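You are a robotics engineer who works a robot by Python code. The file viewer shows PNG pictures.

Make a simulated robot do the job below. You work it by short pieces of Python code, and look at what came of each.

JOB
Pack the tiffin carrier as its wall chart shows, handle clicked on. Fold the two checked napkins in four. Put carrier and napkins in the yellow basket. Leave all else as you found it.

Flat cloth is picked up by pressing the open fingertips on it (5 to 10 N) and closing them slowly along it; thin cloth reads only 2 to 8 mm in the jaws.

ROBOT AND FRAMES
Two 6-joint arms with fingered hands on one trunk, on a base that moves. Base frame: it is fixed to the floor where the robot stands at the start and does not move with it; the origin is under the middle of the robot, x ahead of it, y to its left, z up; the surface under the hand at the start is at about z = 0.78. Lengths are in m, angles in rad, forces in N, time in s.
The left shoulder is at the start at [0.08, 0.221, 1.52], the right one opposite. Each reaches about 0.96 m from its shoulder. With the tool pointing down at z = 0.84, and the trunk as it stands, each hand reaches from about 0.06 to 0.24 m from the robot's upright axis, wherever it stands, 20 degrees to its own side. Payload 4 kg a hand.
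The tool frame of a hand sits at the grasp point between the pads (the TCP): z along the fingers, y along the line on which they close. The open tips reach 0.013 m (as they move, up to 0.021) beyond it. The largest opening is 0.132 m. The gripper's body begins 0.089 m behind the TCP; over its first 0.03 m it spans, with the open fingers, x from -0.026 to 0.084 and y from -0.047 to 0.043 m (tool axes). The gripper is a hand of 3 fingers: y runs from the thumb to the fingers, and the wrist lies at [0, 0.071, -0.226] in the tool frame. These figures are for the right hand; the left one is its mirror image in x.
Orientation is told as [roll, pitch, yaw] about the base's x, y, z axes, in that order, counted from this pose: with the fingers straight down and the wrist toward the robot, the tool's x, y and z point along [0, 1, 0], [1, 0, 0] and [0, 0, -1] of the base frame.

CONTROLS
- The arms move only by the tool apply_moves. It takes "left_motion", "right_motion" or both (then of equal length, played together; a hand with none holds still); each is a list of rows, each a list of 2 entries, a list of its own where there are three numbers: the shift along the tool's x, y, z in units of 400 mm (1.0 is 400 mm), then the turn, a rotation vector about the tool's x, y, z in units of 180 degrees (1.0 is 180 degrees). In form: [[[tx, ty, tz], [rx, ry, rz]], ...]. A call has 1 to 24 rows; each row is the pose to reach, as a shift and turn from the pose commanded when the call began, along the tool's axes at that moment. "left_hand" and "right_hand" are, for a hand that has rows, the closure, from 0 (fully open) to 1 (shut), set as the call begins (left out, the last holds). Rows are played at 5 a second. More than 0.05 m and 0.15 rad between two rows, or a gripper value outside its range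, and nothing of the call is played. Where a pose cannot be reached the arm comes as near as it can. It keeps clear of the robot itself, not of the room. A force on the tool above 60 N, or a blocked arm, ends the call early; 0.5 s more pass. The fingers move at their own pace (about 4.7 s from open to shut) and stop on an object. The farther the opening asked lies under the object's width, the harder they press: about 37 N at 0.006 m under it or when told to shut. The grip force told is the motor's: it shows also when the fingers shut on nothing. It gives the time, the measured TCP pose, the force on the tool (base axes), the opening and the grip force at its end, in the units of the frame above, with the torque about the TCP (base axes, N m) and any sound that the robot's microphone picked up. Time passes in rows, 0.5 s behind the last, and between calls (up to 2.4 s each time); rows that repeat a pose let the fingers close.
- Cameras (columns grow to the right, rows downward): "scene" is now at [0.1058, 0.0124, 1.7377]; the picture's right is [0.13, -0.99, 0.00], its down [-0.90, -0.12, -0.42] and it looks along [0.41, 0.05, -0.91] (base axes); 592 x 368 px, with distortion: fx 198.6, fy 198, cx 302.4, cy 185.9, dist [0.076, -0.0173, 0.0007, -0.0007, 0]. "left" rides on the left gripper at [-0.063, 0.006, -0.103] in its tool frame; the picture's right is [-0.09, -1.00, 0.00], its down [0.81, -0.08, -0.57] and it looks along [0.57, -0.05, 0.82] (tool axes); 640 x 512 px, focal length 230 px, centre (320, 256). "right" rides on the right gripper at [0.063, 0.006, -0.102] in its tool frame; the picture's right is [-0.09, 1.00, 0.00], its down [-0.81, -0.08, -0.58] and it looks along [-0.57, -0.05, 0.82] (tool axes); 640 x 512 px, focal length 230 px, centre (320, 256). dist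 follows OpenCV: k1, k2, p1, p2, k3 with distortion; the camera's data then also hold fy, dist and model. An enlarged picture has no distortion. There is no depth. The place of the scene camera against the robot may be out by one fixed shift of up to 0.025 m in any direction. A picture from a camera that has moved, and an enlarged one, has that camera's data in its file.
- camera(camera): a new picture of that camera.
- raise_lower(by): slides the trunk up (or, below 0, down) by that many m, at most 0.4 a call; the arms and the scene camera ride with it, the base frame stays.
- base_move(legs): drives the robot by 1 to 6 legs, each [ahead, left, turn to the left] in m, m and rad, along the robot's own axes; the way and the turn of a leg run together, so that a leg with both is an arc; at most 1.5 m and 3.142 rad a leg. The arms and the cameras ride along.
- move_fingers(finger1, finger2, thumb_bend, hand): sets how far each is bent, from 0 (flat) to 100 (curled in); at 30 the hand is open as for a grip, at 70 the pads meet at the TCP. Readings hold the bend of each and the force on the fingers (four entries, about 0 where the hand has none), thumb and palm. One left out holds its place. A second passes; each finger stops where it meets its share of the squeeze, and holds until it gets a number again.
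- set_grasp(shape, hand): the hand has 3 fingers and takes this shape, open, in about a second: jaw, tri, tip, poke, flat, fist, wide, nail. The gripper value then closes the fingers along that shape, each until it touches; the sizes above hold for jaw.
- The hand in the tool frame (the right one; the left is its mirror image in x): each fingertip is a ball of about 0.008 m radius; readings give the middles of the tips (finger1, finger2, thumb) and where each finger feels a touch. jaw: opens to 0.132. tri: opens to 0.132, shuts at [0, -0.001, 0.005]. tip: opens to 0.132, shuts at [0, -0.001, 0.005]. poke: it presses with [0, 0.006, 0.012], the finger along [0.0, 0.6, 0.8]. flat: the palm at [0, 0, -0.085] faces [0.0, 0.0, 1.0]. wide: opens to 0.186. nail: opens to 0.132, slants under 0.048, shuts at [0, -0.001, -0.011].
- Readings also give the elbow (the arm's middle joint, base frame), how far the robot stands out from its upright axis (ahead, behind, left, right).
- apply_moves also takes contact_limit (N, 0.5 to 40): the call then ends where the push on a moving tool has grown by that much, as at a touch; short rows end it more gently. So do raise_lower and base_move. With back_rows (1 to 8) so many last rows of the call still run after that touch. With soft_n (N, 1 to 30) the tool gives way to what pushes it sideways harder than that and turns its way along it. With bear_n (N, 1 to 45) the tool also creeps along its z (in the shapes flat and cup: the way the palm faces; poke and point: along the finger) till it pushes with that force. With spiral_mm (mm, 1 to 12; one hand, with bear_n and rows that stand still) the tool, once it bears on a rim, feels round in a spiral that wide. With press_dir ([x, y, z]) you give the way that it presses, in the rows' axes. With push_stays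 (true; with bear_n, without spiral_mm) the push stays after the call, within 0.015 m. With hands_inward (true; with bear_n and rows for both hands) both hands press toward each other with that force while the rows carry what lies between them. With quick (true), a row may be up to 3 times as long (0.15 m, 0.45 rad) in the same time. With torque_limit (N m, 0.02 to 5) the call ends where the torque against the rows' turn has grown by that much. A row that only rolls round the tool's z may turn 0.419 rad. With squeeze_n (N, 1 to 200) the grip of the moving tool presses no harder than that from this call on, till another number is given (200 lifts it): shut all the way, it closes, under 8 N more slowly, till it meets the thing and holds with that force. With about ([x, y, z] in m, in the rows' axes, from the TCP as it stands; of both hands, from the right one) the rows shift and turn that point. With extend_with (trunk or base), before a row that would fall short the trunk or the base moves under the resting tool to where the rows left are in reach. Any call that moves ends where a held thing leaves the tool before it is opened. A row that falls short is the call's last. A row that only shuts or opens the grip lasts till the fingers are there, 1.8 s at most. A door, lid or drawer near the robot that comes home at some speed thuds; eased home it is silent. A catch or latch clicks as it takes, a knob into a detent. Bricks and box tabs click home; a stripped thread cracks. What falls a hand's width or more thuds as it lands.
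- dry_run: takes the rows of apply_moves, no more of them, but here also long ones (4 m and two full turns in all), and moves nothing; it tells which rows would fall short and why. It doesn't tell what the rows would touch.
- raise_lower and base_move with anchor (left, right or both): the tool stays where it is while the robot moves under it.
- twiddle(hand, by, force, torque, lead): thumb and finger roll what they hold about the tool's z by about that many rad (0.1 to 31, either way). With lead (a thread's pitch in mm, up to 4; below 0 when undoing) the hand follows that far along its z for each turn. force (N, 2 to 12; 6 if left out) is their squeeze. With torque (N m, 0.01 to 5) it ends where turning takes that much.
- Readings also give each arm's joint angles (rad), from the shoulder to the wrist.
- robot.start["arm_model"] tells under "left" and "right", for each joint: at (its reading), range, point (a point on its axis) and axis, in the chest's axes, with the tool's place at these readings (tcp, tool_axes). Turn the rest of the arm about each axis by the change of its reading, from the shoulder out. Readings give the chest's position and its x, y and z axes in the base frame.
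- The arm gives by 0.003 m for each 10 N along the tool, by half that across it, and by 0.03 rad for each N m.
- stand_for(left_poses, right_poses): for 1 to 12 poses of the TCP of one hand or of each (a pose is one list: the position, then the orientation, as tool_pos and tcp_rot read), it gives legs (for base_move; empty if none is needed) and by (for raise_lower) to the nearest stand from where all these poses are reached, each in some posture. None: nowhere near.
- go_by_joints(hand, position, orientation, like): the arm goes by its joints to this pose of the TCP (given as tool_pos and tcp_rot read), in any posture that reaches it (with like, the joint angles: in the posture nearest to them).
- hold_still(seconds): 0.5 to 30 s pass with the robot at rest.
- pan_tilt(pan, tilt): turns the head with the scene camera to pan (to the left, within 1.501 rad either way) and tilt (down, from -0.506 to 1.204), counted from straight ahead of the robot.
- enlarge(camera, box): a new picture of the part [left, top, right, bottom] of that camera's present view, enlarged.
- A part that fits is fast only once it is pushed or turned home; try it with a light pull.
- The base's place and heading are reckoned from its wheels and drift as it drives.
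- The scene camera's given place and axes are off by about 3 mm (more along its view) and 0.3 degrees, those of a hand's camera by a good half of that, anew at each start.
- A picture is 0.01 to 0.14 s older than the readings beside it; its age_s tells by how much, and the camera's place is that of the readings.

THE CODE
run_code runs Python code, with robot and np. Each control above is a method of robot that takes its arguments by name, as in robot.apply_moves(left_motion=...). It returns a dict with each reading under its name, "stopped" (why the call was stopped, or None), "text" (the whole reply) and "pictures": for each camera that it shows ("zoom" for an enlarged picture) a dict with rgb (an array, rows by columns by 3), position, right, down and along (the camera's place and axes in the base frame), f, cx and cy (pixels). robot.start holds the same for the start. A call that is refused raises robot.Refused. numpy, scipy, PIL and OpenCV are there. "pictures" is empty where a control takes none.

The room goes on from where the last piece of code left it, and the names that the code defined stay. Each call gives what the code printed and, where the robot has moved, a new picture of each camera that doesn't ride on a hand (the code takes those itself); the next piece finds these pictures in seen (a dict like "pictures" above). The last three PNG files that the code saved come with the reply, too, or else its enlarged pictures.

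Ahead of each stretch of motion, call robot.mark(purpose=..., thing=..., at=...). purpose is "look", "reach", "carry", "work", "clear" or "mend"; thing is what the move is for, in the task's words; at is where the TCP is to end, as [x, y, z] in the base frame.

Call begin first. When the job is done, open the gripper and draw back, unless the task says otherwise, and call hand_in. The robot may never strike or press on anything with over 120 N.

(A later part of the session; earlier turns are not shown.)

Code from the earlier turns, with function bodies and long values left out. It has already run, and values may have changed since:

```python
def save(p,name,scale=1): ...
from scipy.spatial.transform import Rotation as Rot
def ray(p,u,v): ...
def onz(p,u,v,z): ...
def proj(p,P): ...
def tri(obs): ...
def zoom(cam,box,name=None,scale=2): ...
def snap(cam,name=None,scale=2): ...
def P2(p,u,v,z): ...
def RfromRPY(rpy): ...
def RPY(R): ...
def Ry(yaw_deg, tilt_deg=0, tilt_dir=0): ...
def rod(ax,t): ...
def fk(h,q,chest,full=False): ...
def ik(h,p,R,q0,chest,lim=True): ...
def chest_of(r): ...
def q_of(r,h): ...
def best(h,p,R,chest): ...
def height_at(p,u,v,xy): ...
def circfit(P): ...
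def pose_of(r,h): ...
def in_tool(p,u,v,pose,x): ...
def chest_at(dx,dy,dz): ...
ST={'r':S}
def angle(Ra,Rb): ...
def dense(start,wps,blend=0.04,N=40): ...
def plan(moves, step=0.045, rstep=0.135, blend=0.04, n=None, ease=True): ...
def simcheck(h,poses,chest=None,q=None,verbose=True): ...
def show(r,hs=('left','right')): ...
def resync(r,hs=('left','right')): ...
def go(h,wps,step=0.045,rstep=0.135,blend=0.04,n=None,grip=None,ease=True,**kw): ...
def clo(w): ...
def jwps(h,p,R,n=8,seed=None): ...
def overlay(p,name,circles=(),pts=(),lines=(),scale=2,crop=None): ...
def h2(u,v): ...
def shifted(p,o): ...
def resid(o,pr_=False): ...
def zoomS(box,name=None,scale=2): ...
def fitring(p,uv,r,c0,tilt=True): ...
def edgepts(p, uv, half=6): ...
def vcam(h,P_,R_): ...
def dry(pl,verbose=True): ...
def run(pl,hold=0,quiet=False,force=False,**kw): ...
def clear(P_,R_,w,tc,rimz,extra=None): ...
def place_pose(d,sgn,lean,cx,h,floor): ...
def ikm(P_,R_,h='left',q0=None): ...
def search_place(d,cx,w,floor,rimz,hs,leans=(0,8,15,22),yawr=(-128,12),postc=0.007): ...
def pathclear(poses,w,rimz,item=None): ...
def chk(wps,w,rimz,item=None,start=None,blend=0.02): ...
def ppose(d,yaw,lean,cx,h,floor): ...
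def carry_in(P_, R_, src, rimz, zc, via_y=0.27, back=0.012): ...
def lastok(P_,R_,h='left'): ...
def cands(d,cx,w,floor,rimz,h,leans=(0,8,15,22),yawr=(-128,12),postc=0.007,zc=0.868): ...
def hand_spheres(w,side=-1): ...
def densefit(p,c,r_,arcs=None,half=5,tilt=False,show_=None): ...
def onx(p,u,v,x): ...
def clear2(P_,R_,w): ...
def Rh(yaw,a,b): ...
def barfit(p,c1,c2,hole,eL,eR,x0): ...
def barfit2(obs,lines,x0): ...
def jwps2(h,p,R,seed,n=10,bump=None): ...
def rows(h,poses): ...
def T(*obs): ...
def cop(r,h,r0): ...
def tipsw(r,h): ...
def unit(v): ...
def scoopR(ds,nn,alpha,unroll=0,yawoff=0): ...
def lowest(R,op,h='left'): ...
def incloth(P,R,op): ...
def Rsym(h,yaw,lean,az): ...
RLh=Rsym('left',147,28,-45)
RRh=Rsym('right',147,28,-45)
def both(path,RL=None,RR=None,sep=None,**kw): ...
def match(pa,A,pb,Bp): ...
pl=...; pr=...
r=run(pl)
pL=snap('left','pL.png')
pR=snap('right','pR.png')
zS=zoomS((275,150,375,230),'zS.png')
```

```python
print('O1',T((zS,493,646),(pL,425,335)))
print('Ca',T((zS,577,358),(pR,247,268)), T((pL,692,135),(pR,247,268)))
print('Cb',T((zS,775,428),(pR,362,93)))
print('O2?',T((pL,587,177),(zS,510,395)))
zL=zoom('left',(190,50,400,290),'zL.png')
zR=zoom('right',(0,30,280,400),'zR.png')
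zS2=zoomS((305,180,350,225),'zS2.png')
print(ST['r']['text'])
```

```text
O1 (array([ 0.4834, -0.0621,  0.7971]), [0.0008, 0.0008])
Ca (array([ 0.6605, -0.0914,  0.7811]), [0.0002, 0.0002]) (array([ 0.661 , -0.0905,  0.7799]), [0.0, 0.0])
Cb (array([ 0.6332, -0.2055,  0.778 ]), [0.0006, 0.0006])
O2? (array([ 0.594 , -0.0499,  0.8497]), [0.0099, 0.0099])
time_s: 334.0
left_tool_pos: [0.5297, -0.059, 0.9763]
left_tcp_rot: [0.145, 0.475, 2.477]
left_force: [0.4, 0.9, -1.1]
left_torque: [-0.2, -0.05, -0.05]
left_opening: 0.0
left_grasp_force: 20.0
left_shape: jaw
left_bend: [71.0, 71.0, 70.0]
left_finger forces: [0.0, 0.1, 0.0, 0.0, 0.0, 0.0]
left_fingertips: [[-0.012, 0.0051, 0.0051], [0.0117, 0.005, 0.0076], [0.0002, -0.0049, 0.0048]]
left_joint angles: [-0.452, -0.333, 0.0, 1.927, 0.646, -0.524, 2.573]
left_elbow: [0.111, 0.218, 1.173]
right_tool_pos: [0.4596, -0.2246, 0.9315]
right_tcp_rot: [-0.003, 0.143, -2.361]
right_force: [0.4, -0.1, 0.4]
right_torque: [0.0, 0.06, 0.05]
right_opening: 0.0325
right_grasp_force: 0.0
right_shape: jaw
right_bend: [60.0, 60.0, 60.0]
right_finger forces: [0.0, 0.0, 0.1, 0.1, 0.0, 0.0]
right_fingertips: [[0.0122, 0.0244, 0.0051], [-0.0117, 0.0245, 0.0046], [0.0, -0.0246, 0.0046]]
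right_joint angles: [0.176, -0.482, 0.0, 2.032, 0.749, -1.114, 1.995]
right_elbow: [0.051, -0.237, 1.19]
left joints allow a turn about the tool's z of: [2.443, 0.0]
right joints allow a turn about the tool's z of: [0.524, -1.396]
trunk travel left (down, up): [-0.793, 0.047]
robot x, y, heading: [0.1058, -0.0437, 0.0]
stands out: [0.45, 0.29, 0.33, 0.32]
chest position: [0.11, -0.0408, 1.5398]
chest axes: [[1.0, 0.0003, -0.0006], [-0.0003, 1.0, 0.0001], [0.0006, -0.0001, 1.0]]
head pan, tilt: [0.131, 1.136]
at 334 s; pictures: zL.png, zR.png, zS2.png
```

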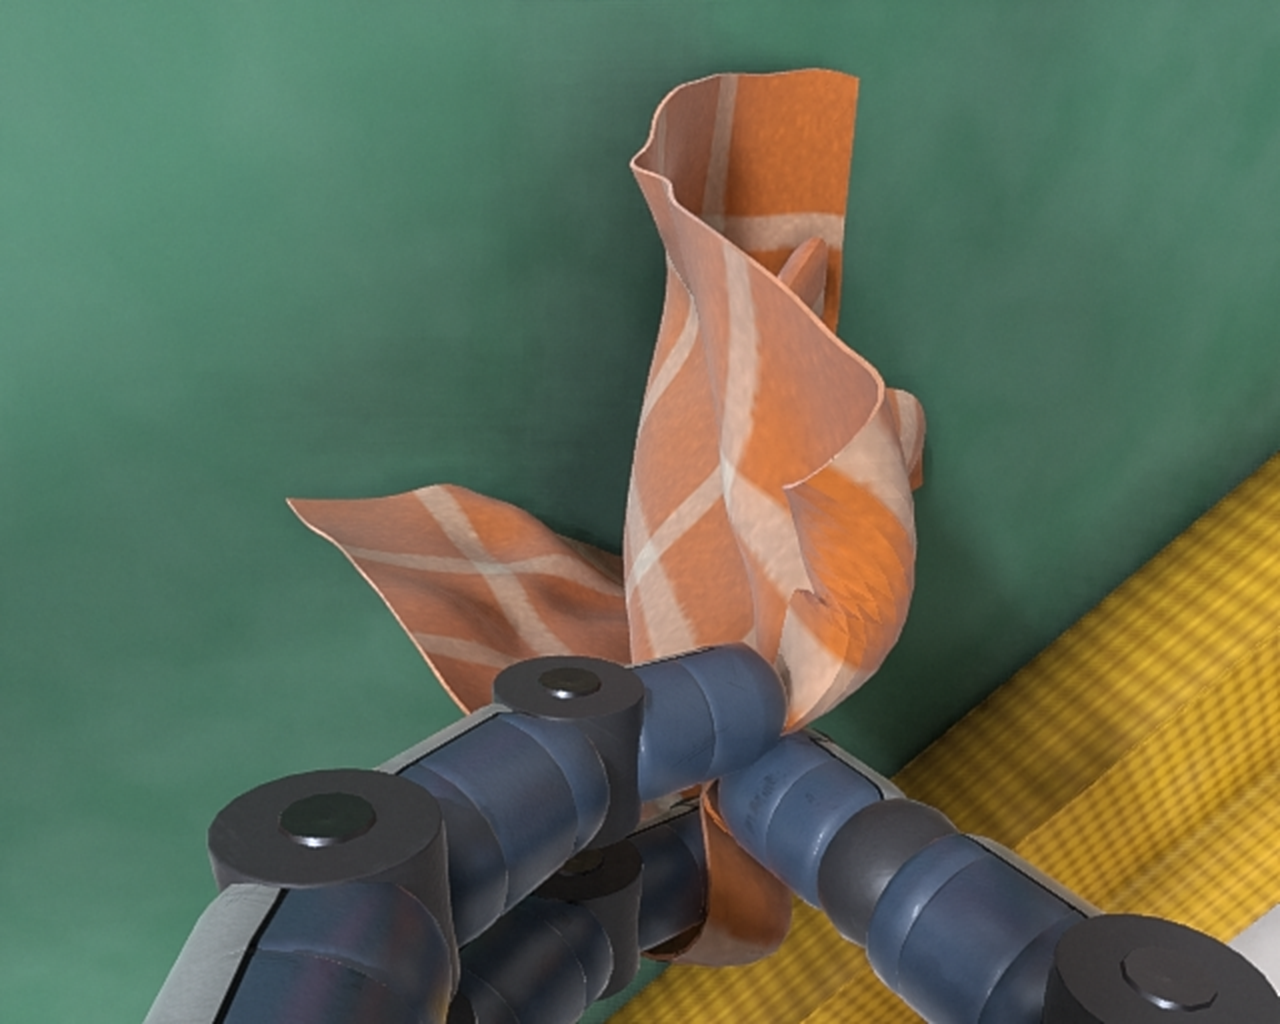

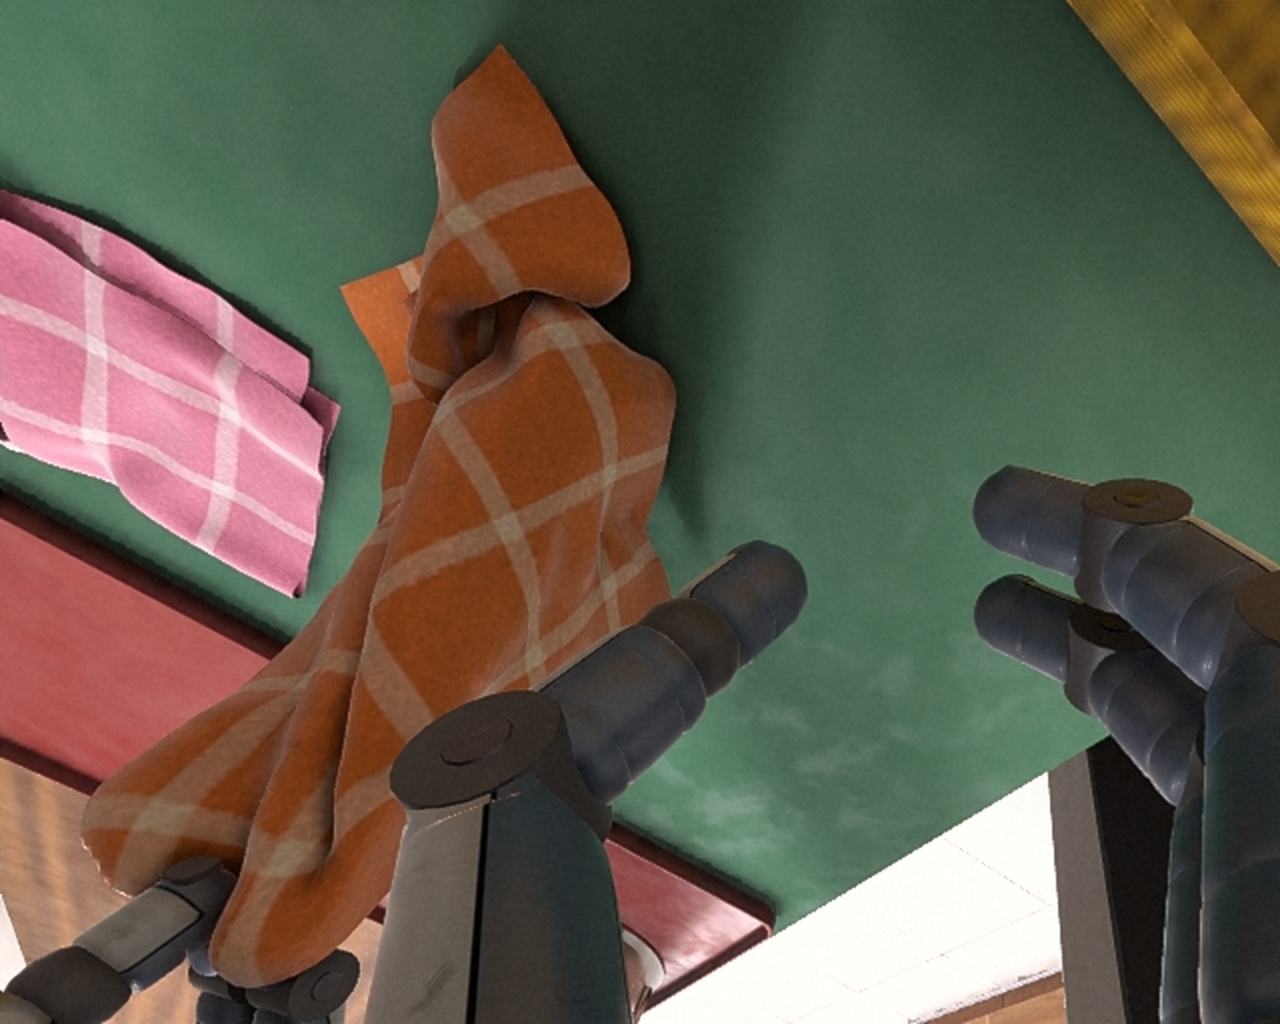

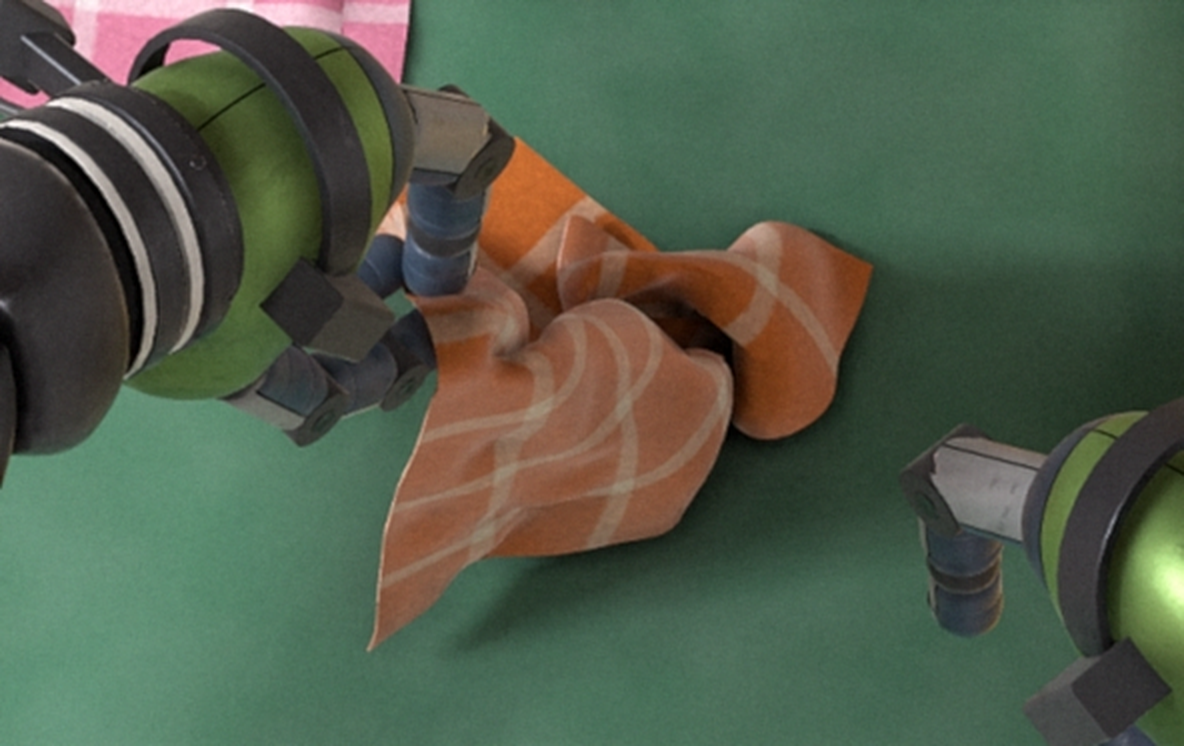

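```python
for (u,v,u2,v2) in [(383,585,432,487)]:
    pass
RL1=Ry(148,28,-50)
RR1=Ry(-152,22,50)
pl=plan({'left':[((0.528,-0.048,0.954),Ry(141,28,-55)),((0.50,0.005,0.937),Ry(144,28,-52)),((0.455,0.068,0.922),RL1)],
         'right':[((0.455,-0.21,0.925),Ry(-138,10,45)),((0.45,-0.18,0.912),Ry(-145,16,48)),((0.445,-0.15,0.90),RR1)]},step=0.02,rstep=0.08,blend=0.02)
for h in pl: simcheck(h,pl[h])
print(dry(pl))
print(RLh, RRh)
for yaw in(-150,-160,-170):
    simcheck('right',plan({'right':[((0.445,-0.15,0.90),RR1),((0.48,-0.03,0.815),Ry(yaw,27,45))]})['right'])
```

```text
left rows 10 err 0.0000 margin 0.48 jump 0.08 q [ 0.02 -0.59  1.92  1.22 -0.66  1.86] worst [ 0.53 -0.05  0.97] [-0.43 -0.33  1.89  0.68 -0.51  2.53]
right rows 10 err 0.0001 margin 0.55 jump 0.09 q [-0.13 -0.59  1.9   0.95 -0.5   2.18] worst [ 0.46 -0.22  0.93] [ 0.14 -0.49  2.02  0.75 -1.06  2.02]
True
[[-0.5618 -0.7577  0.332 ]
 [-0.8215  0.4637 -0.332 ]
 [ 0.0976 -0.4592 -0.8829]] [[ 0.5618 -0.7577  0.332 ]
 [-0.8215 -0.4637  0.332 ]
 [-0.0976 -0.4592 -0.8829]]
right rows 8 err 0.0002 margin 0.56 jump 0.32 q [-0.67 -0.31  1.42  0.94  0.08  2.36] worst [ 0.47 -0.07  0.85] [-0.52 -0.43  1.62  0.8  -0.1   2.45]
right rows 8 err 0.5056 margin 0.00 jump 0.95 q [-1.   -0.24  1.58 -1.09 -0.52  3.  ] worst [ 0.47 -0.07  0.85] [-0.54 -0.43  1.65 -0.05 -0.1   3.  ]
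right rows 8 err 0.5355 margin 0.00 jump 1.12 q [-1.01 -0.19  1.57 -1.06 -0.66  3.  ] worst [ 0.47 -0.07  0.85] [-0.72 -0.41  1.76 -0.71 -0.36  3.  ]
at 334 s; pictures: scene
```

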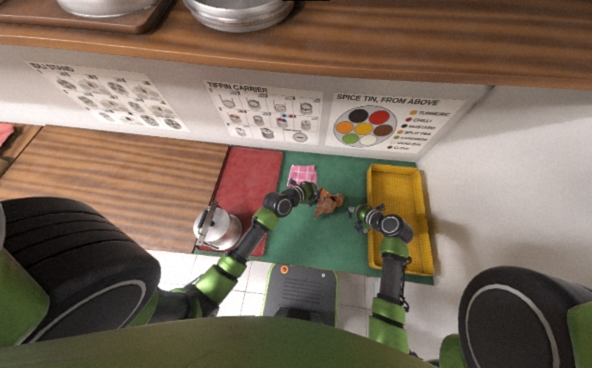

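```python
ch=chest_of(ST['r']);q0=q_of(ST['r'],'right')
for yaw in(-135,-145,-155,-165):
  for lean,az in((20,30),(28,45),(35,60),(40,75),(45,85),(30,90)):
    p=plan({'right':[((0.44,-0.10,0.88),Ry(yaw+8,lean,az+15)),((0.48,-0.03,0.815),Ry(yaw,lean,az))]})['right']
    q,e,m=simcheck('right',p,verbose=False)
    print(yaw,lean,az,'e %.3f m %.2f'%(e,m),q.round(2))
```

```text
-135 20 30 e 0.000 m 0.19 [-0.68 -0.28  1.46  0.21 -0.14  2.82]
-135 28 45 e 0.000 m 0.58 [-0.58 -0.31  1.4   1.97 -0.21  1.08]
-135 35 60 e 0.000 m 0.58 [-0.42 -0.29  1.32  2.03 -0.49  1.08]
-135 40 75 e 0.000 m 0.58 [-0.27 -0.23  1.23  1.89 -0.73  1.3 ]
-135 45 85 e 0.000 m 0.58 [-0.17 -0.16  1.12  1.83 -0.89  1.42]
-135 30 90 e 0.000 m 0.59 [-0.31 -0.2   1.33  1.39 -0.66  1.83]
-145 20 30 e 0.269 m 0.00 [-0.79 -0.27  1.53 -0.67 -0.28  3.  ]
-145 28 45 e 0.000 m 0.01 [-0.64 -0.31  1.41  2.85 -0.09  0.36]
-145 35 60 e 0.000 m 0.58 [-0.47 -0.3   1.34  2.25 -0.35  1.03]
-145 40 75 e 0.000 m 0.58 [-0.31 -0.25  1.26  1.96 -0.58  1.39]
-145 45 85 e 0.000 m 0.58 [-0.21 -0.19  1.17  1.85 -0.75  1.56]
-145 30 90 e 0.000 m 0.59 [-0.35 -0.22  1.37  1.3  -0.52  2.06]
-155 20 30 e 0.398 m 0.00 [-0.93 -0.22  1.54 -0.91 -0.51  3.  ]
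-155 28 45 e 0.000 m 0.57 [-0.7  -0.31  1.41  1.18  0.15  2.21]
-155 35 60 e 0.000 m 0.23 [-0.53 -0.31  1.35  2.63 -0.22  0.82]
-155 40 75 e 0.000 m 0.58 [-0.36 -0.27  1.3   2.02 -0.42  1.5 ]
-155 45 85 e 0.000 m 0.58 [-0.25 -0.22  1.22  1.84 -0.6   1.73]
-155 30 90 e 0.000 m 0.58 [-0.39 -0.23  1.39  1.1  -0.4   2.4 ]
-165 20 30 e 0.460 m 0.00 [-0.99 -0.16  1.52 -0.97 -0.69  3.  ]
-165 28 45 e 0.537 m 0.00 [-1.03 -0.21  1.57 -1.11 -0.61  3.  ]
-165 35 60 e 0.133 m 0.00 [-0.56 -0.32  1.39  2.86 -0.12  0.31]
-165 40 75 e 0.000 m 0.57 [-0.41 -0.29  1.33  2.05 -0.26  1.63]
-165 45 85 e 0.000 m 0.57 [-0.29 -0.24  1.27  1.78 -0.45  1.94]
-165 30 90 e 0.000 m 0.09 [-0.43 -0.24  1.42  0.74 -0.33  2.91]
at 334 s; pictures: none, as the robot has not moved
```

```python
RR1=Ry(-145,34,80)
pl=plan({'left':[((0.528,-0.048,0.954),Ry(141,28,-55)),((0.50,0.002,0.939),Ry(144,28,-52)),((0.455,0.058,0.926),RL1)],
         'right':[((0.455,-0.21,0.925),Ry(-138,13,65)),((0.448,-0.18,0.912),Ry(-142,24,76)),((0.44,-0.15,0.895),RR1)]},step=0.02,rstep=0.08,blend=0.02)
for h in pl: simcheck(h,pl[h])
robot.mark(purpose='reach',thing='second corner of the orange napkin',at=[0.44,-0.15,0.895])
r=run(pl,hold=2)
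pL=snap('left','pL.png'); pR=snap('right','pR.png'); zS=zoomS((285,170,355,230),'zS.png')
```

```text
left rows 10 err 0.0000 margin 0.47 jump 0.08 q [-0.05 -0.59  1.93  1.19 -0.6   1.91] worst [ 0.53 -0.06  0.97] [-0.44 -0.33  1.9   0.67 -0.51  2.54]
right rows 10 err 0.0002 margin 0.56 jump 0.07 q [ 0.24 -0.47  1.75  1.28 -1.06  1.89] worst [ 0.46 -0.22  0.93] [ 0.17 -0.47  2.01  0.78 -1.1   2.  ]
left pos [0.4552 0.0592 0.9266] rot [  9.4  26.7 150.1] F [0.3, 0.0, -1.4] T [-0.11, -0.08, -0.01] open 0.0 grip 21.1 ff [0.0, 0.0, 0.0, 0.0, 0.0, 0.0] err [0.0002 0.0012 0.0006] 0.004
right pos [ 0.4394 -0.1491  0.8967] rot [ -25.7   23.1 -150.9] F [1.0, -1.1, -0.3] T [0.1, 0.11, 0.17] open 0.0325 grip 0.0 ff [0.0, 0.1, 0.0, 0.1, 0.0, 0.0] err [-0.0006  0.0009  0.0017] 0.010
t 336.9 stopped None ["left joints allow a turn about the tool's z of: [5.585, -0.175]", "right joints allow a turn about the tool's z of: [0.698, 0.0]"] chest z 1.5398
at 337 s; pictures: scene, pL.png, pR.png, zS.png
```

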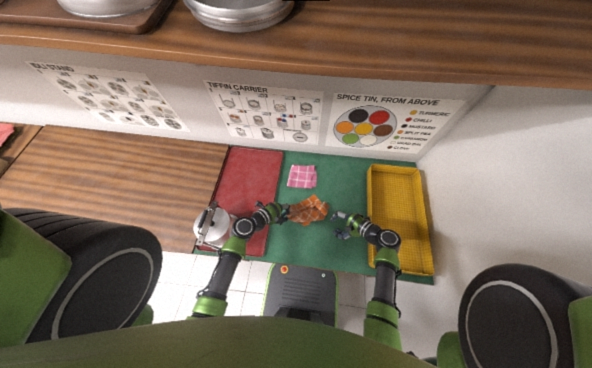

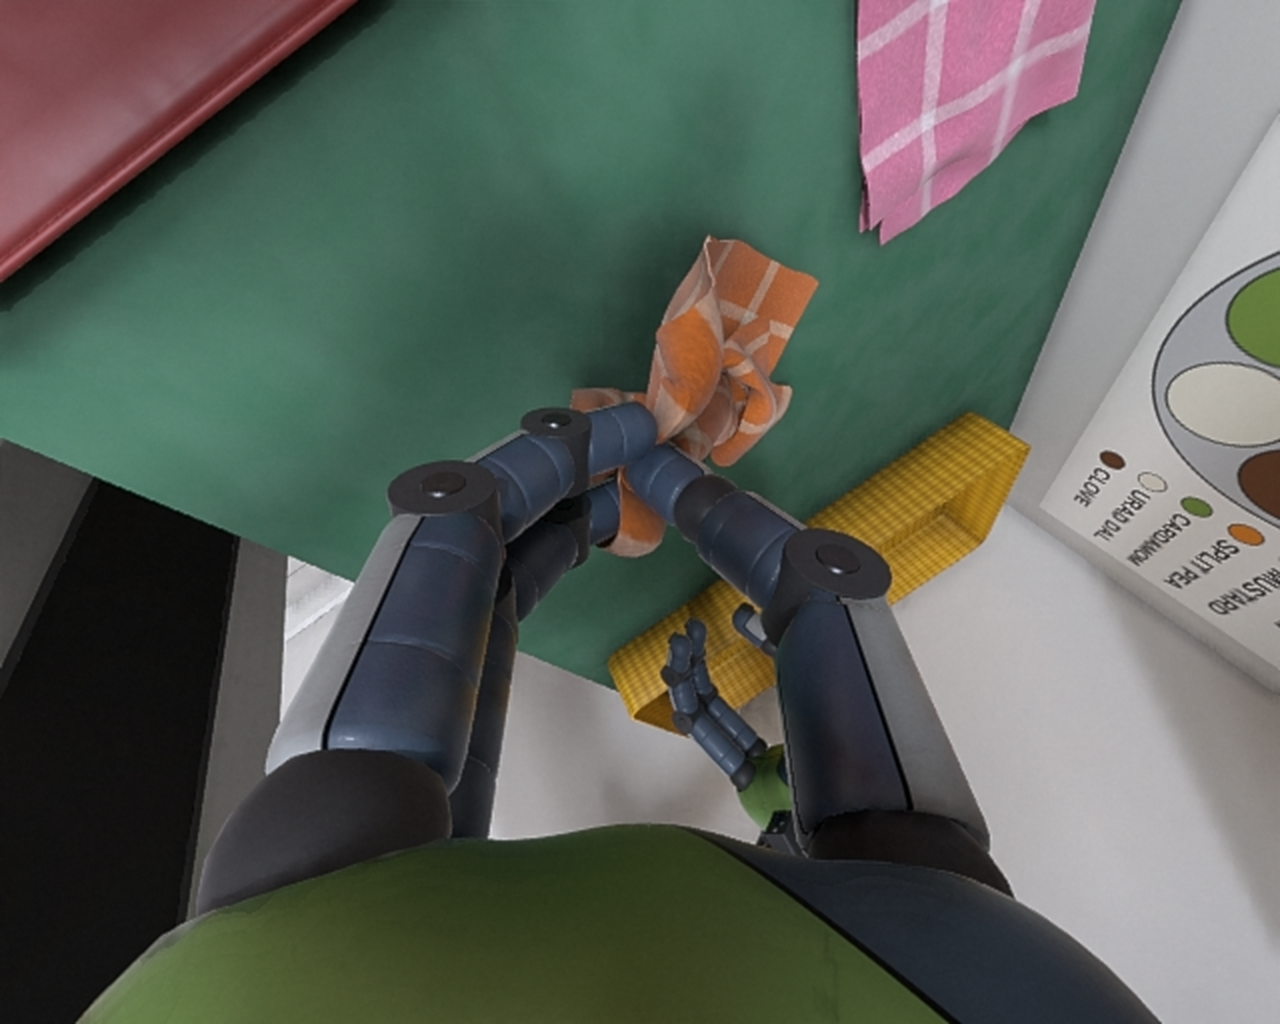

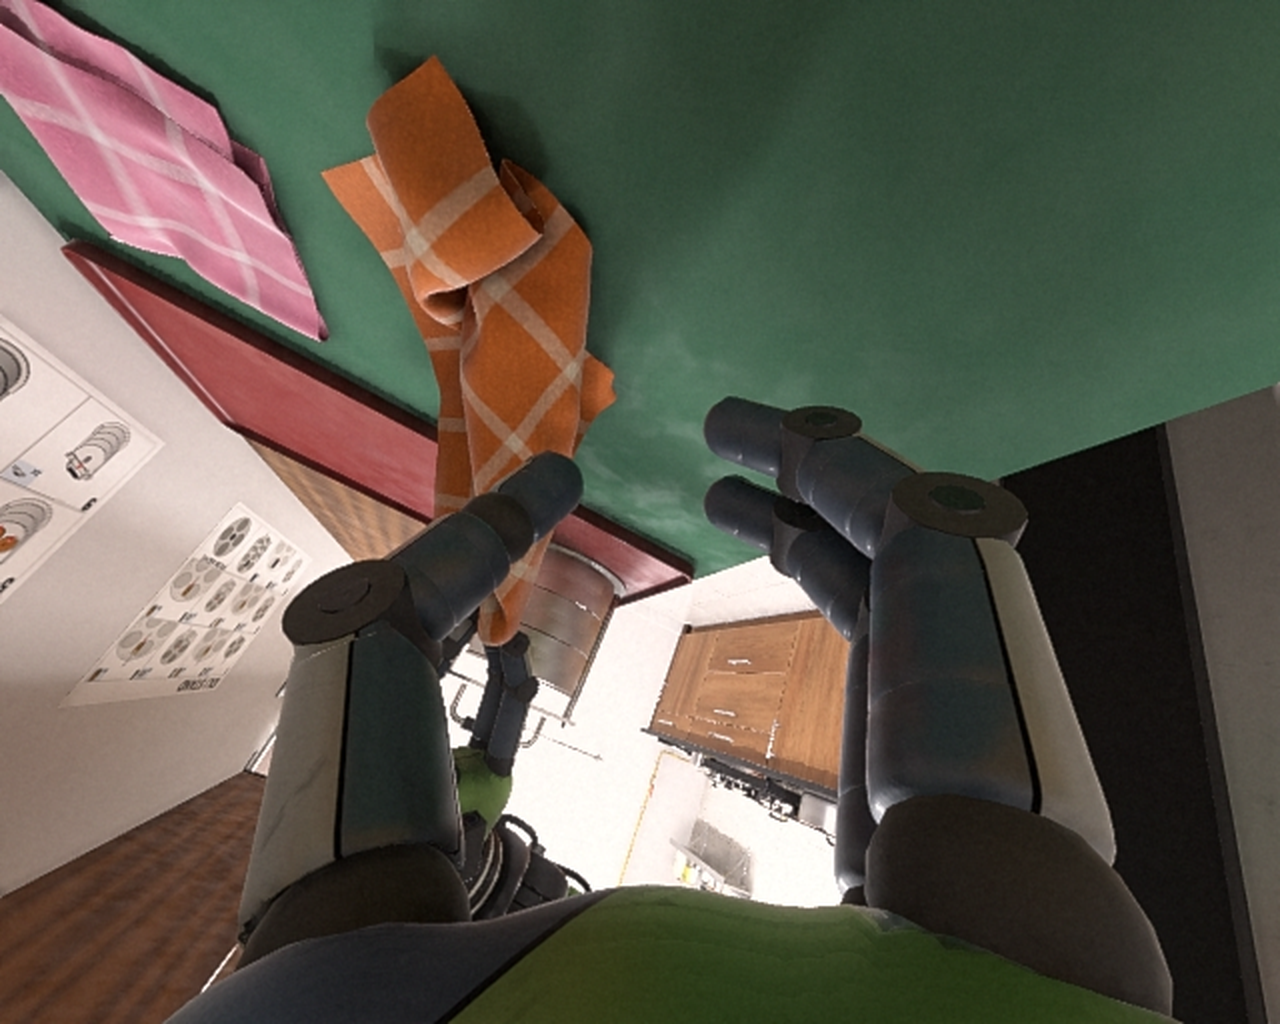

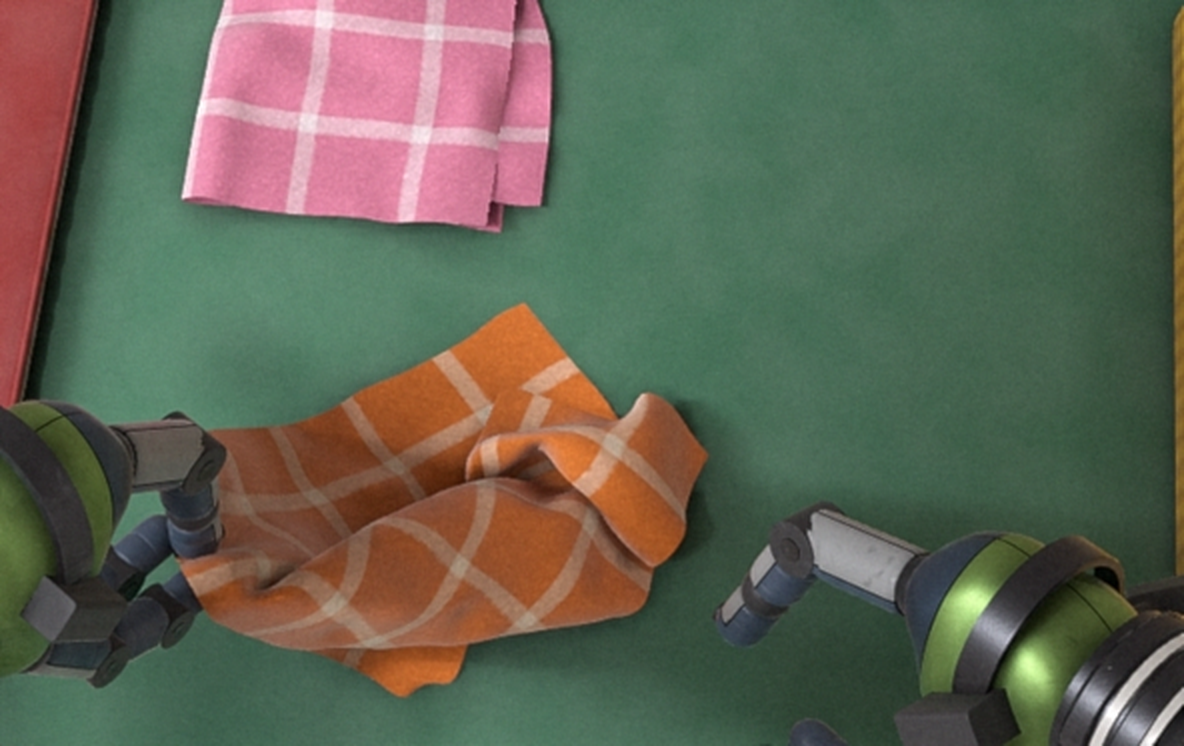

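```python
zR=zoom('right',(210,130,340,290),'zR.png')
zL=zoom('left',(270,100,420,290),'zL.png')
zS2=zoomS((290,200,330,230),'zS2.png')
```

```text
at 337 s; pictures: zR.png, zL.png, zS2.png
```

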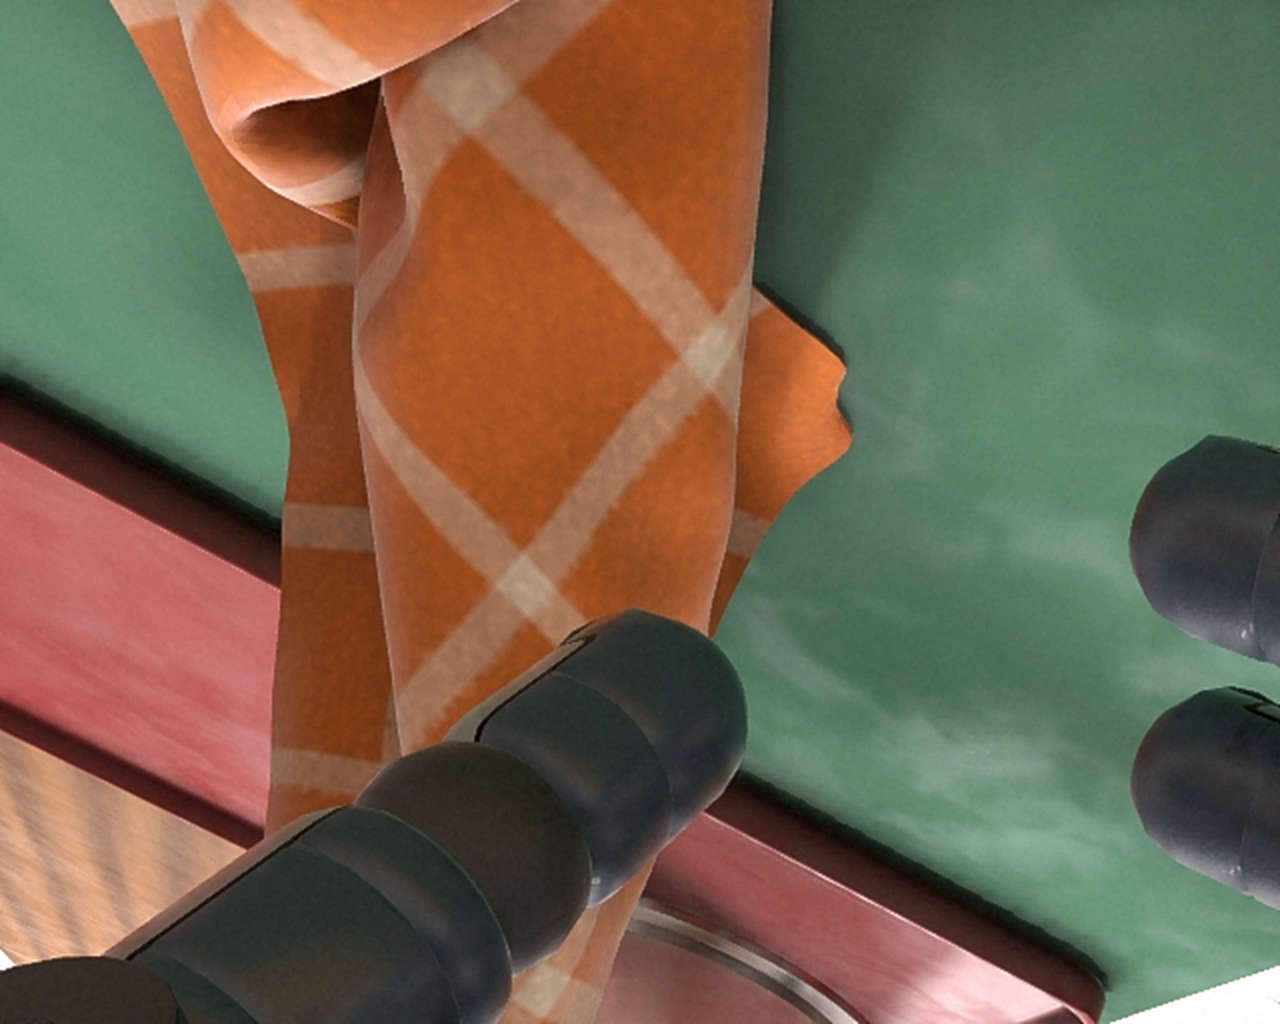

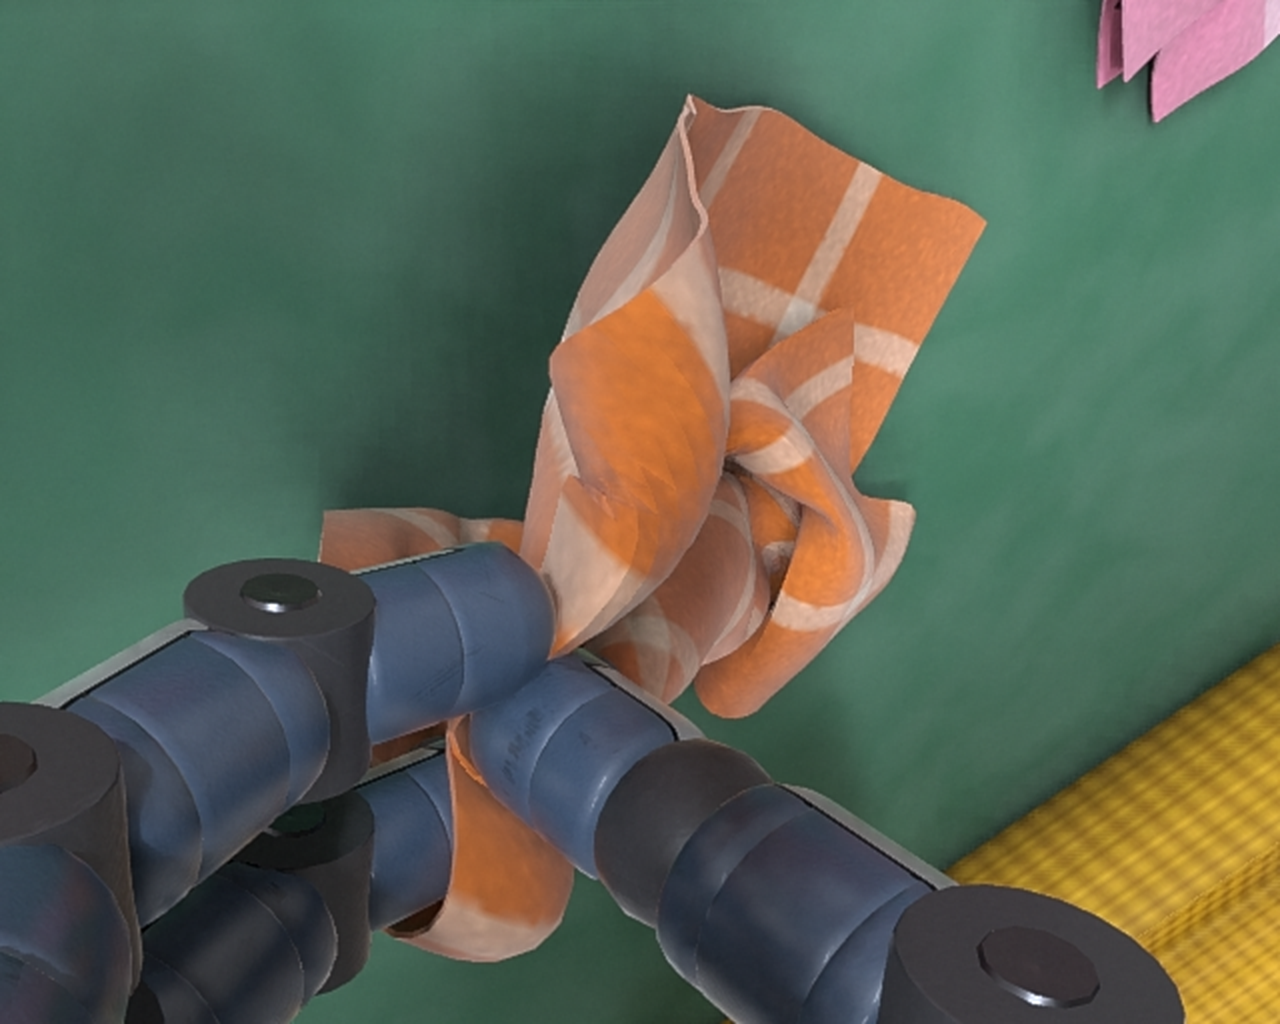

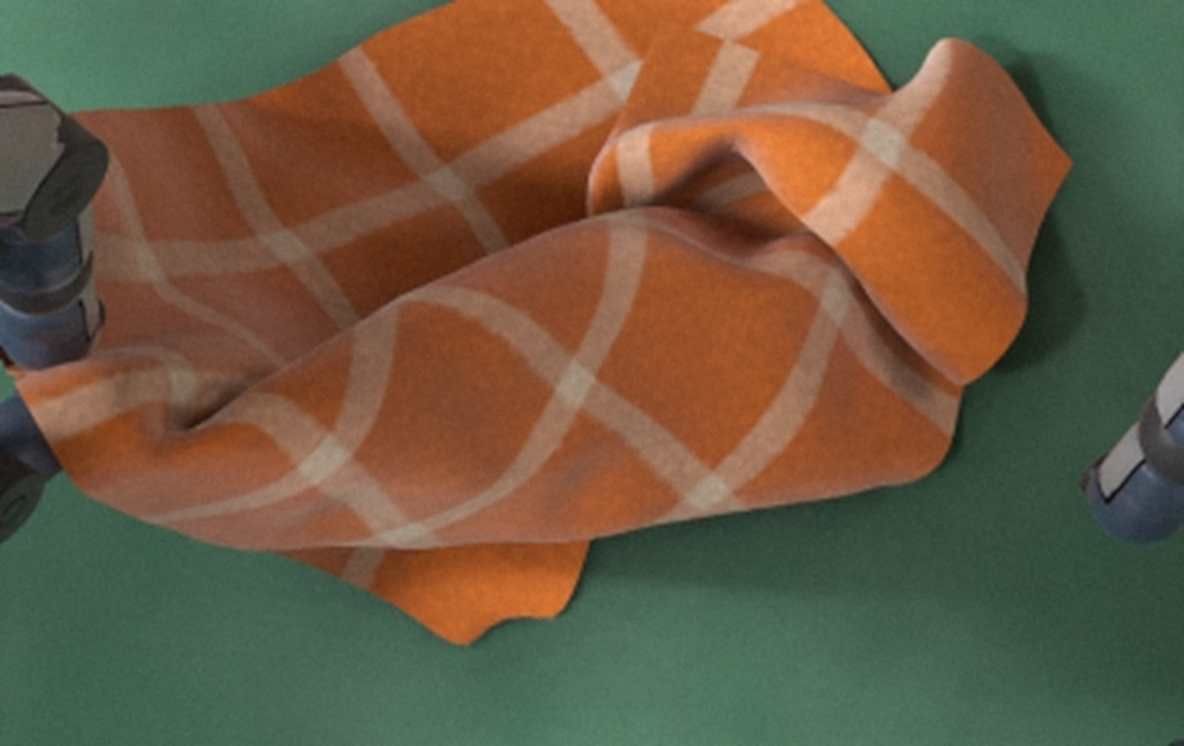

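```python
print('corner',T((zS2,462,645),(zR,852,437)))
print('lobe',T((zS2,555,617),(zR,845,370)))
print('stripe at edge',T((zS2,357,587),(zR,757,540)))
print('side',P2(zR,765,297,0.782))
print('x1',T((zS2,710,493),(zR,712,355)))
print('x2',T((zS2,573,385),(zR,522,585)))
print('x3',T((zS2,830,290),(zR,470,90)))
print('Cb',T((zS,707,455),(pR,435,56)),'Ca',T((zS,525,303),(pR,322,173)))
print('zL corner',T((zS2,462,645),(zL,324,511)))
for z in (0.82,0.84,0.86,0.88): print(z,P2(zS2,405,537,z),P2(zS2,280,552,z))
print(pL['position'],pR['position'],zS['position'])
```

```text
corner (array([ 0.4472, -0.02  ,  0.7802]), [0.0005, 0.0005])
lobe (array([ 0.4549, -0.0375,  0.7815]), [0.0004, 0.0004])
stripe at edge (array([0.4525, 0.0015, 0.7972]), [0.0002, 0.0002])
side [ 0.4725 -0.0437  0.782 ]
x1 (array([ 0.4745, -0.0643,  0.814 ]), [0.0006, 0.0006])
x2 (array([ 0.4826, -0.0357,  0.8492]), [0.0001, 0.0001])
x3 (array([ 0.5182, -0.0833,  0.8117]), [0.0011, 0.0011])
Cb (array([ 0.5635, -0.1309,  0.7792]), [0.0003, 0.0003]) Ca (array([ 0.6206, -0.0495,  0.7798]), [0.0004, 0.0004])
zL corner (array([ 0.453 , -0.0201,  0.7644]), [0.0015, 0.0015])
0.82 [ 0.4573 -0.0073  0.82  ] [0.4513 0.0159 0.82  ]
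0.84 [ 0.4521 -0.008   0.84  ] [0.4462 0.0147 0.84  ]
0.86 [ 0.4469 -0.0087  0.86  ] [0.4411 0.0135 0.86  ]
0.88 [ 0.4417 -0.0094  0.88  ] [0.4361 0.0123 0.88  ]
[0.4542 0.1505 1.0053] [ 0.4617 -0.2525  0.9549] [ 0.216  -0.039   1.7463]
at 337 s; pictures: none, as the robot has not moved
```

```python
def Rside(az,theta,roll=0):
    # tool z toward azimuth az, theta from straight down; camera (tool x) underneath; roll about tool z
    a,t=np.radians(az),np.radians(theta)
    z=np.array([np.cos(a)*np.sin(t),np.sin(a)*np.sin(t),-np.cos(t)])
    x=unit(np.array([0,0,-1.])-z*(-z[2]));y=np.cross(z,x)
    return np.c_[x,y,z]@Rot.from_euler('z',roll,degrees=True).as_matrix()
for P in [(0.52,-0.03,0.92),(0.62,0.0,0.95)]:
  print(P)
  for az in(10,25,40,60,80):
    for th in(65,80,95):
        R=Rside(az,th)
        p=plan({'right':[(np.array(P)-0.08*R[:,2],R),(P,R)]})['right']
        q,e,m=simcheck('right',p,verbose=False)
        print(az,th,'n',len(p),'e %.3f m %.2f'%(e,m),q.round(2))
```

```text
(0.52, -0.03, 0.92)
10 65 n 17 e 1.550 m 0.00 [-1.34  2.16  0.03  2.86 -2.01 -3.  ]
10 80 n 17 e 0.388 m 0.00 [ 1.87 -0.99  1.13  1.71 -1.41  1.6 ]
10 95 n 18 e 0.347 m 0.00 [ 1.87 -0.75  0.71  1.73 -1.64  1.58]
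25 65 n 15 e 0.963 m 0.00 [-1.87 -1.15  1.13  2.86 -1.26  1.29]
25 80 n 16 e 1.420 m 0.00 [-1.41  2.16  0.03  2.86 -2.01 -3.  ]
25 95 n 16 e 0.397 m 0.00 [ 1.87 -0.77  0.91  1.4  -1.66  1.77]
40 65 n 14 e 0.292 m 0.00 [-0.86 -0.37  1.56  1.69  0.85 -3.  ]
40 80 n 14 e 0.400 m 0.00 [-0.67 -0.34  1.07  2.86 -0.91  0.9 ]
40 95 n 15 e 0.369 m 0.00 [-0.67 -0.22  0.74  2.86 -1.23  1.29]
60 65 n 12 e 0.181 m 0.00 [-0.35 -0.39  1.6   2.86 -0.04  1.  ]
60 80 n 13 e 0.126 m 0.00 [-0.39 -0.34  1.33  2.86 -0.45  1.36]
60 95 n 14 e 0.119 m 0.00 [-0.39 -0.21  0.99  2.86 -0.86  1.59]
80 65 n 10 e 0.000 m 0.22 [-0.19 -0.3   1.51  1.55 -0.43  2.71]
80 80 n 11 e 0.000 m 0.53 [-0.12 -0.23  1.26  2.09 -0.67  2.31]
80 95 n 13 e 0.000 m 0.45 [-0.11 -0.09  0.9   2.41 -0.98  2.13]
(0.62, 0.0, 0.95)
10 65 n 17 e 0.157 m 0.00 [-0.93  0.02  1.3   1.88  1.43 -3.  ]
10 80 n 17 e 0.687 m 0.00 [-0.92 -0.24  0.69  2.86 -1.41  1.01]
10 95 n 18 e 0.621 m 0.00 [-0.83  0.27  0.03  2.86 -1.89  1.51]
25 65 n 16 e 0.311 m 0.00 [-0.83 -0.09  1.42  1.82  1.1   2.96]
25 80 n 16 e 0.544 m 0.00 [-0.75 -0.16  0.83  2.86 -1.13  0.83]
25 95 n 16 e 0.502 m 0.00 [-0.72 -0.05  0.56  2.86 -1.35  1.2 ]
40 65 n 14 e 0.000 m 0.17 [-0.68 -0.17  1.5   1.8   0.7   2.83]
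40 80 n 14 e 0.386 m 0.00 [-0.54 -0.15  1.1   2.86 -0.7   0.74]
40 95 n 15 e 0.331 m 0.00 [-0.55 -0.04  0.76  2.86 -1.03  1.21]
60 65 n 12 e 0.459 m 0.00 [-0.32 -0.15  1.72 -0.04 -0.33  3.  ]
60 80 n 13 e 0.108 m 0.00 [-0.36 -0.14  1.28  2.86 -0.29  1.4 ]
60 95 n 14 e 0.103 m 0.00 [-0.36 -0.02  0.94  2.86 -0.72  1.61]
80 65 n 10 e 0.014 m 0.00 [-0.22 -0.06  1.39  1.3  -0.42  3.  ]
80 80 n 11 e 0.000 m 0.41 [-0.17 -0.01  1.15  2.01 -0.57  2.44]
80 95 n 13 e 0.000 m 0.43 [-0.16  0.13  0.77  2.43 -0.89  2.16]
at 337 s; pictures: none, as the robot has not moved
```

```python
for P in [(0.50,-0.05,0.92),(0.58,-0.08,0.95)]:
  print(P)
  for az in(-45,-25,0,20,40,60):
    for th in(70,85,100):
        R=Rside(az,th,180)
        p=plan({'right':[((0.43,-0.18,0.93),Ry(-75,35,30)),(np.array(P)-0.08*R[:,2],R),(P,R)]})['right']
        q,e,m=simcheck('right',p,verbose=False)
        print(az,th,'n',len(p),'e %.3f m %.2f'%(e,m),q.round(2),'wrist',(np.array(P)+R@[0,0.071,-0.226]).round(2))
```

```text
(0.5, -0.05, 0.92)
-45 70 n 23 e 0.230 m 0.00 [-1.25  0.06  1.08 -1.43 -1.22  3.  ] wrist [0.3  0.05 1.  ]
-45 85 n 24 e 0.357 m 0.00 [-1.29  0.41  0.26 -1.69 -1.38  3.  ] wrist [0.29 0.06 0.94]
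-45 100 n 25 e 0.347 m 0.00 [-1.27  0.41  0.18 -1.85 -1.54  3.  ] wrist [0.29 0.06 0.88]
-25 70 n 21 e 0.215 m 0.00 [-1.25 -0.17  1.33 -1.54 -0.91  3.  ] wrist [ 0.28 -0.02  1.  ]
-25 85 n 22 e 0.000 m 0.35 [-1.25 -0.11  1.09  1.28  1.06  0.71] wrist [ 0.27 -0.02  0.94]
-25 100 n 24 e 0.000 m 0.26 [-1.24  0.09  0.6   1.01  1.32  0.89] wrist [ 0.27 -0.02  0.88]
0 70 n 19 e 0.000 m 0.44 [-0.95 -0.41  1.53  0.89  0.28  1.  ] wrist [ 0.29 -0.12  1.  ]
0 85 n 21 e 0.115 m 0.00 [ 1.87 -0.86  1.28  0.35 -1.89 -1.37] wrist [ 0.27 -0.12  0.94]
0 100 n 23 e 0.275 m 0.00 [ 1.87 -0.67  0.91  0.33 -1.93 -1.6 ] wrist [ 0.28 -0.12  0.88]
20 70 n 19 e 0.000 m 0.46 [-0.49 -0.45  1.55  1.81 -0.58 -0.23] wrist [ 0.32 -0.19  1.  ]
20 85 n 20 e 0.000 m 0.44 [-0.5  -0.38  1.3   2.3  -0.77 -0.88] wrist [ 0.31 -0.19  0.94]
20 100 n 22 e 0.000 m 0.25 [-0.5  -0.22  0.93  2.52 -1.11 -1.29] wrist [ 0.32 -0.19  0.88]
40 70 n 19 e 0.000 m 0.50 [-0.11 -0.36  1.49  1.43 -1.23 -0.14] wrist [ 0.38 -0.24  1.  ]
40 85 n 21 e 0.000 m 0.39 [-0.08 -0.28  1.23  1.66 -1.33 -0.57] wrist [ 0.37 -0.25  0.94]
40 100 n 23 e 0.000 m 0.29 [-0.08 -0.12  0.84  1.85 -1.51 -0.99] wrist [ 0.38 -0.25  0.88]
60 70 n 21 e 0.000 m 0.10 [ 0.02 -0.18  1.36  1.24 -1.67 -0.21] wrist [ 0.46 -0.27  1.  ]
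60 85 n 22 e 0.000 m 0.05 [ 0.07 -0.1   1.07  1.38 -1.73 -0.56] wrist [ 0.45 -0.28  0.94]
60 100 n 24 e 0.000 m 0.02 [ 0.06  0.12  0.55  1.47 -1.82 -1.01] wrist [ 0.45 -0.28  0.88]
(0.58, -0.08, 0.95)
-45 70 n 23 e 0.179 m 0.00 [-0.99  0.01  1.25 -1.44 -1.    3.  ] wrist [0.38 0.02 1.03]
-45 85 n 24 e 0.254 m 0.00 [-1.04  0.18  0.8  -1.77 -1.16  3.  ] wrist [0.37 0.03 0.97]
-45 100 n 26 e 0.352 m 0.00 [-1.03  0.46  0.12 -2.05 -1.43  3.  ] wrist [0.37 0.03 0.91]
-25 70 n 21 e 0.163 m 0.00 [-0.92 -0.2   1.47 -1.54 -0.6   3.  ] wrist [ 0.36 -0.05  1.03]
-25 85 n 23 e 0.276 m 0.00 [-1.01 -0.06  1.09 -2.01 -0.85  3.  ] wrist [ 0.35 -0.05  0.97]
-25 100 n 24 e 0.000 m 0.48 [-0.92 -0.    0.85  0.77  1.04  0.9 ] wrist [ 0.35 -0.05  0.91]
0 70 n 19 e 0.027 m 0.00 [-0.55 -0.36  1.59  1.94 -0.18 -0.19] wrist [ 0.37 -0.15  1.03]
0 85 n 21 e 0.218 m 0.00 [-0.59 -0.3   1.36  2.86 -0.46 -1.29] wrist [ 0.35 -0.15  0.97]
0 100 n 23 e 0.162 m 0.00 [-0.58 -0.17  1.02  2.86 -0.86 -1.56] wrist [ 0.36 -0.15  0.91]
20 70 n 19 e 0.000 m 0.53 [-0.2  -0.34  1.58  1.5  -0.84  0.02] wrist [ 0.4  -0.22  1.03]
20 85 n 21 e 0.000 m 0.53 [-0.19 -0.29  1.35  1.9  -0.92 -0.54] wrist [ 0.39 -0.22  0.97]
20 100 n 22 e 0.000 m 0.53 [-0.19 -0.15  1.01  2.18 -1.16 -1.01] wrist [ 0.4  -0.22  0.91]
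40 70 n 19 e 0.000 m 0.42 [ 0.03 -0.2   1.47  1.35 -1.38 -0.03] wrist [ 0.46 -0.27  1.03]
40 85 n 21 e 0.000 m 0.36 [ 0.06 -0.15  1.23  1.56 -1.44 -0.43] wrist [ 0.45 -0.28  0.97]
40 100 n 23 e 0.000 m 0.28 [ 0.05 -0.    0.85  1.75 -1.57 -0.84] wrist [ 0.46 -0.28  0.91]
60 70 n 21 e 0.000 m 0.05 [ 0.1  -0.01  1.27  1.22 -1.77 -0.15] wrist [ 0.54 -0.3   1.03]
60 85 n 22 e 0.000 m 0.02 [ 0.14  0.07  0.99  1.35 -1.81 -0.49] wrist [ 0.53 -0.31  0.97]
60 100 n 23 e 0.000 m 0.00 [ 0.13  0.33  0.37  1.41 -1.87 -0.99] wrist [ 0.53 -0.31  0.91]
at 337 s; pictures: none, as the robot has not moved
```

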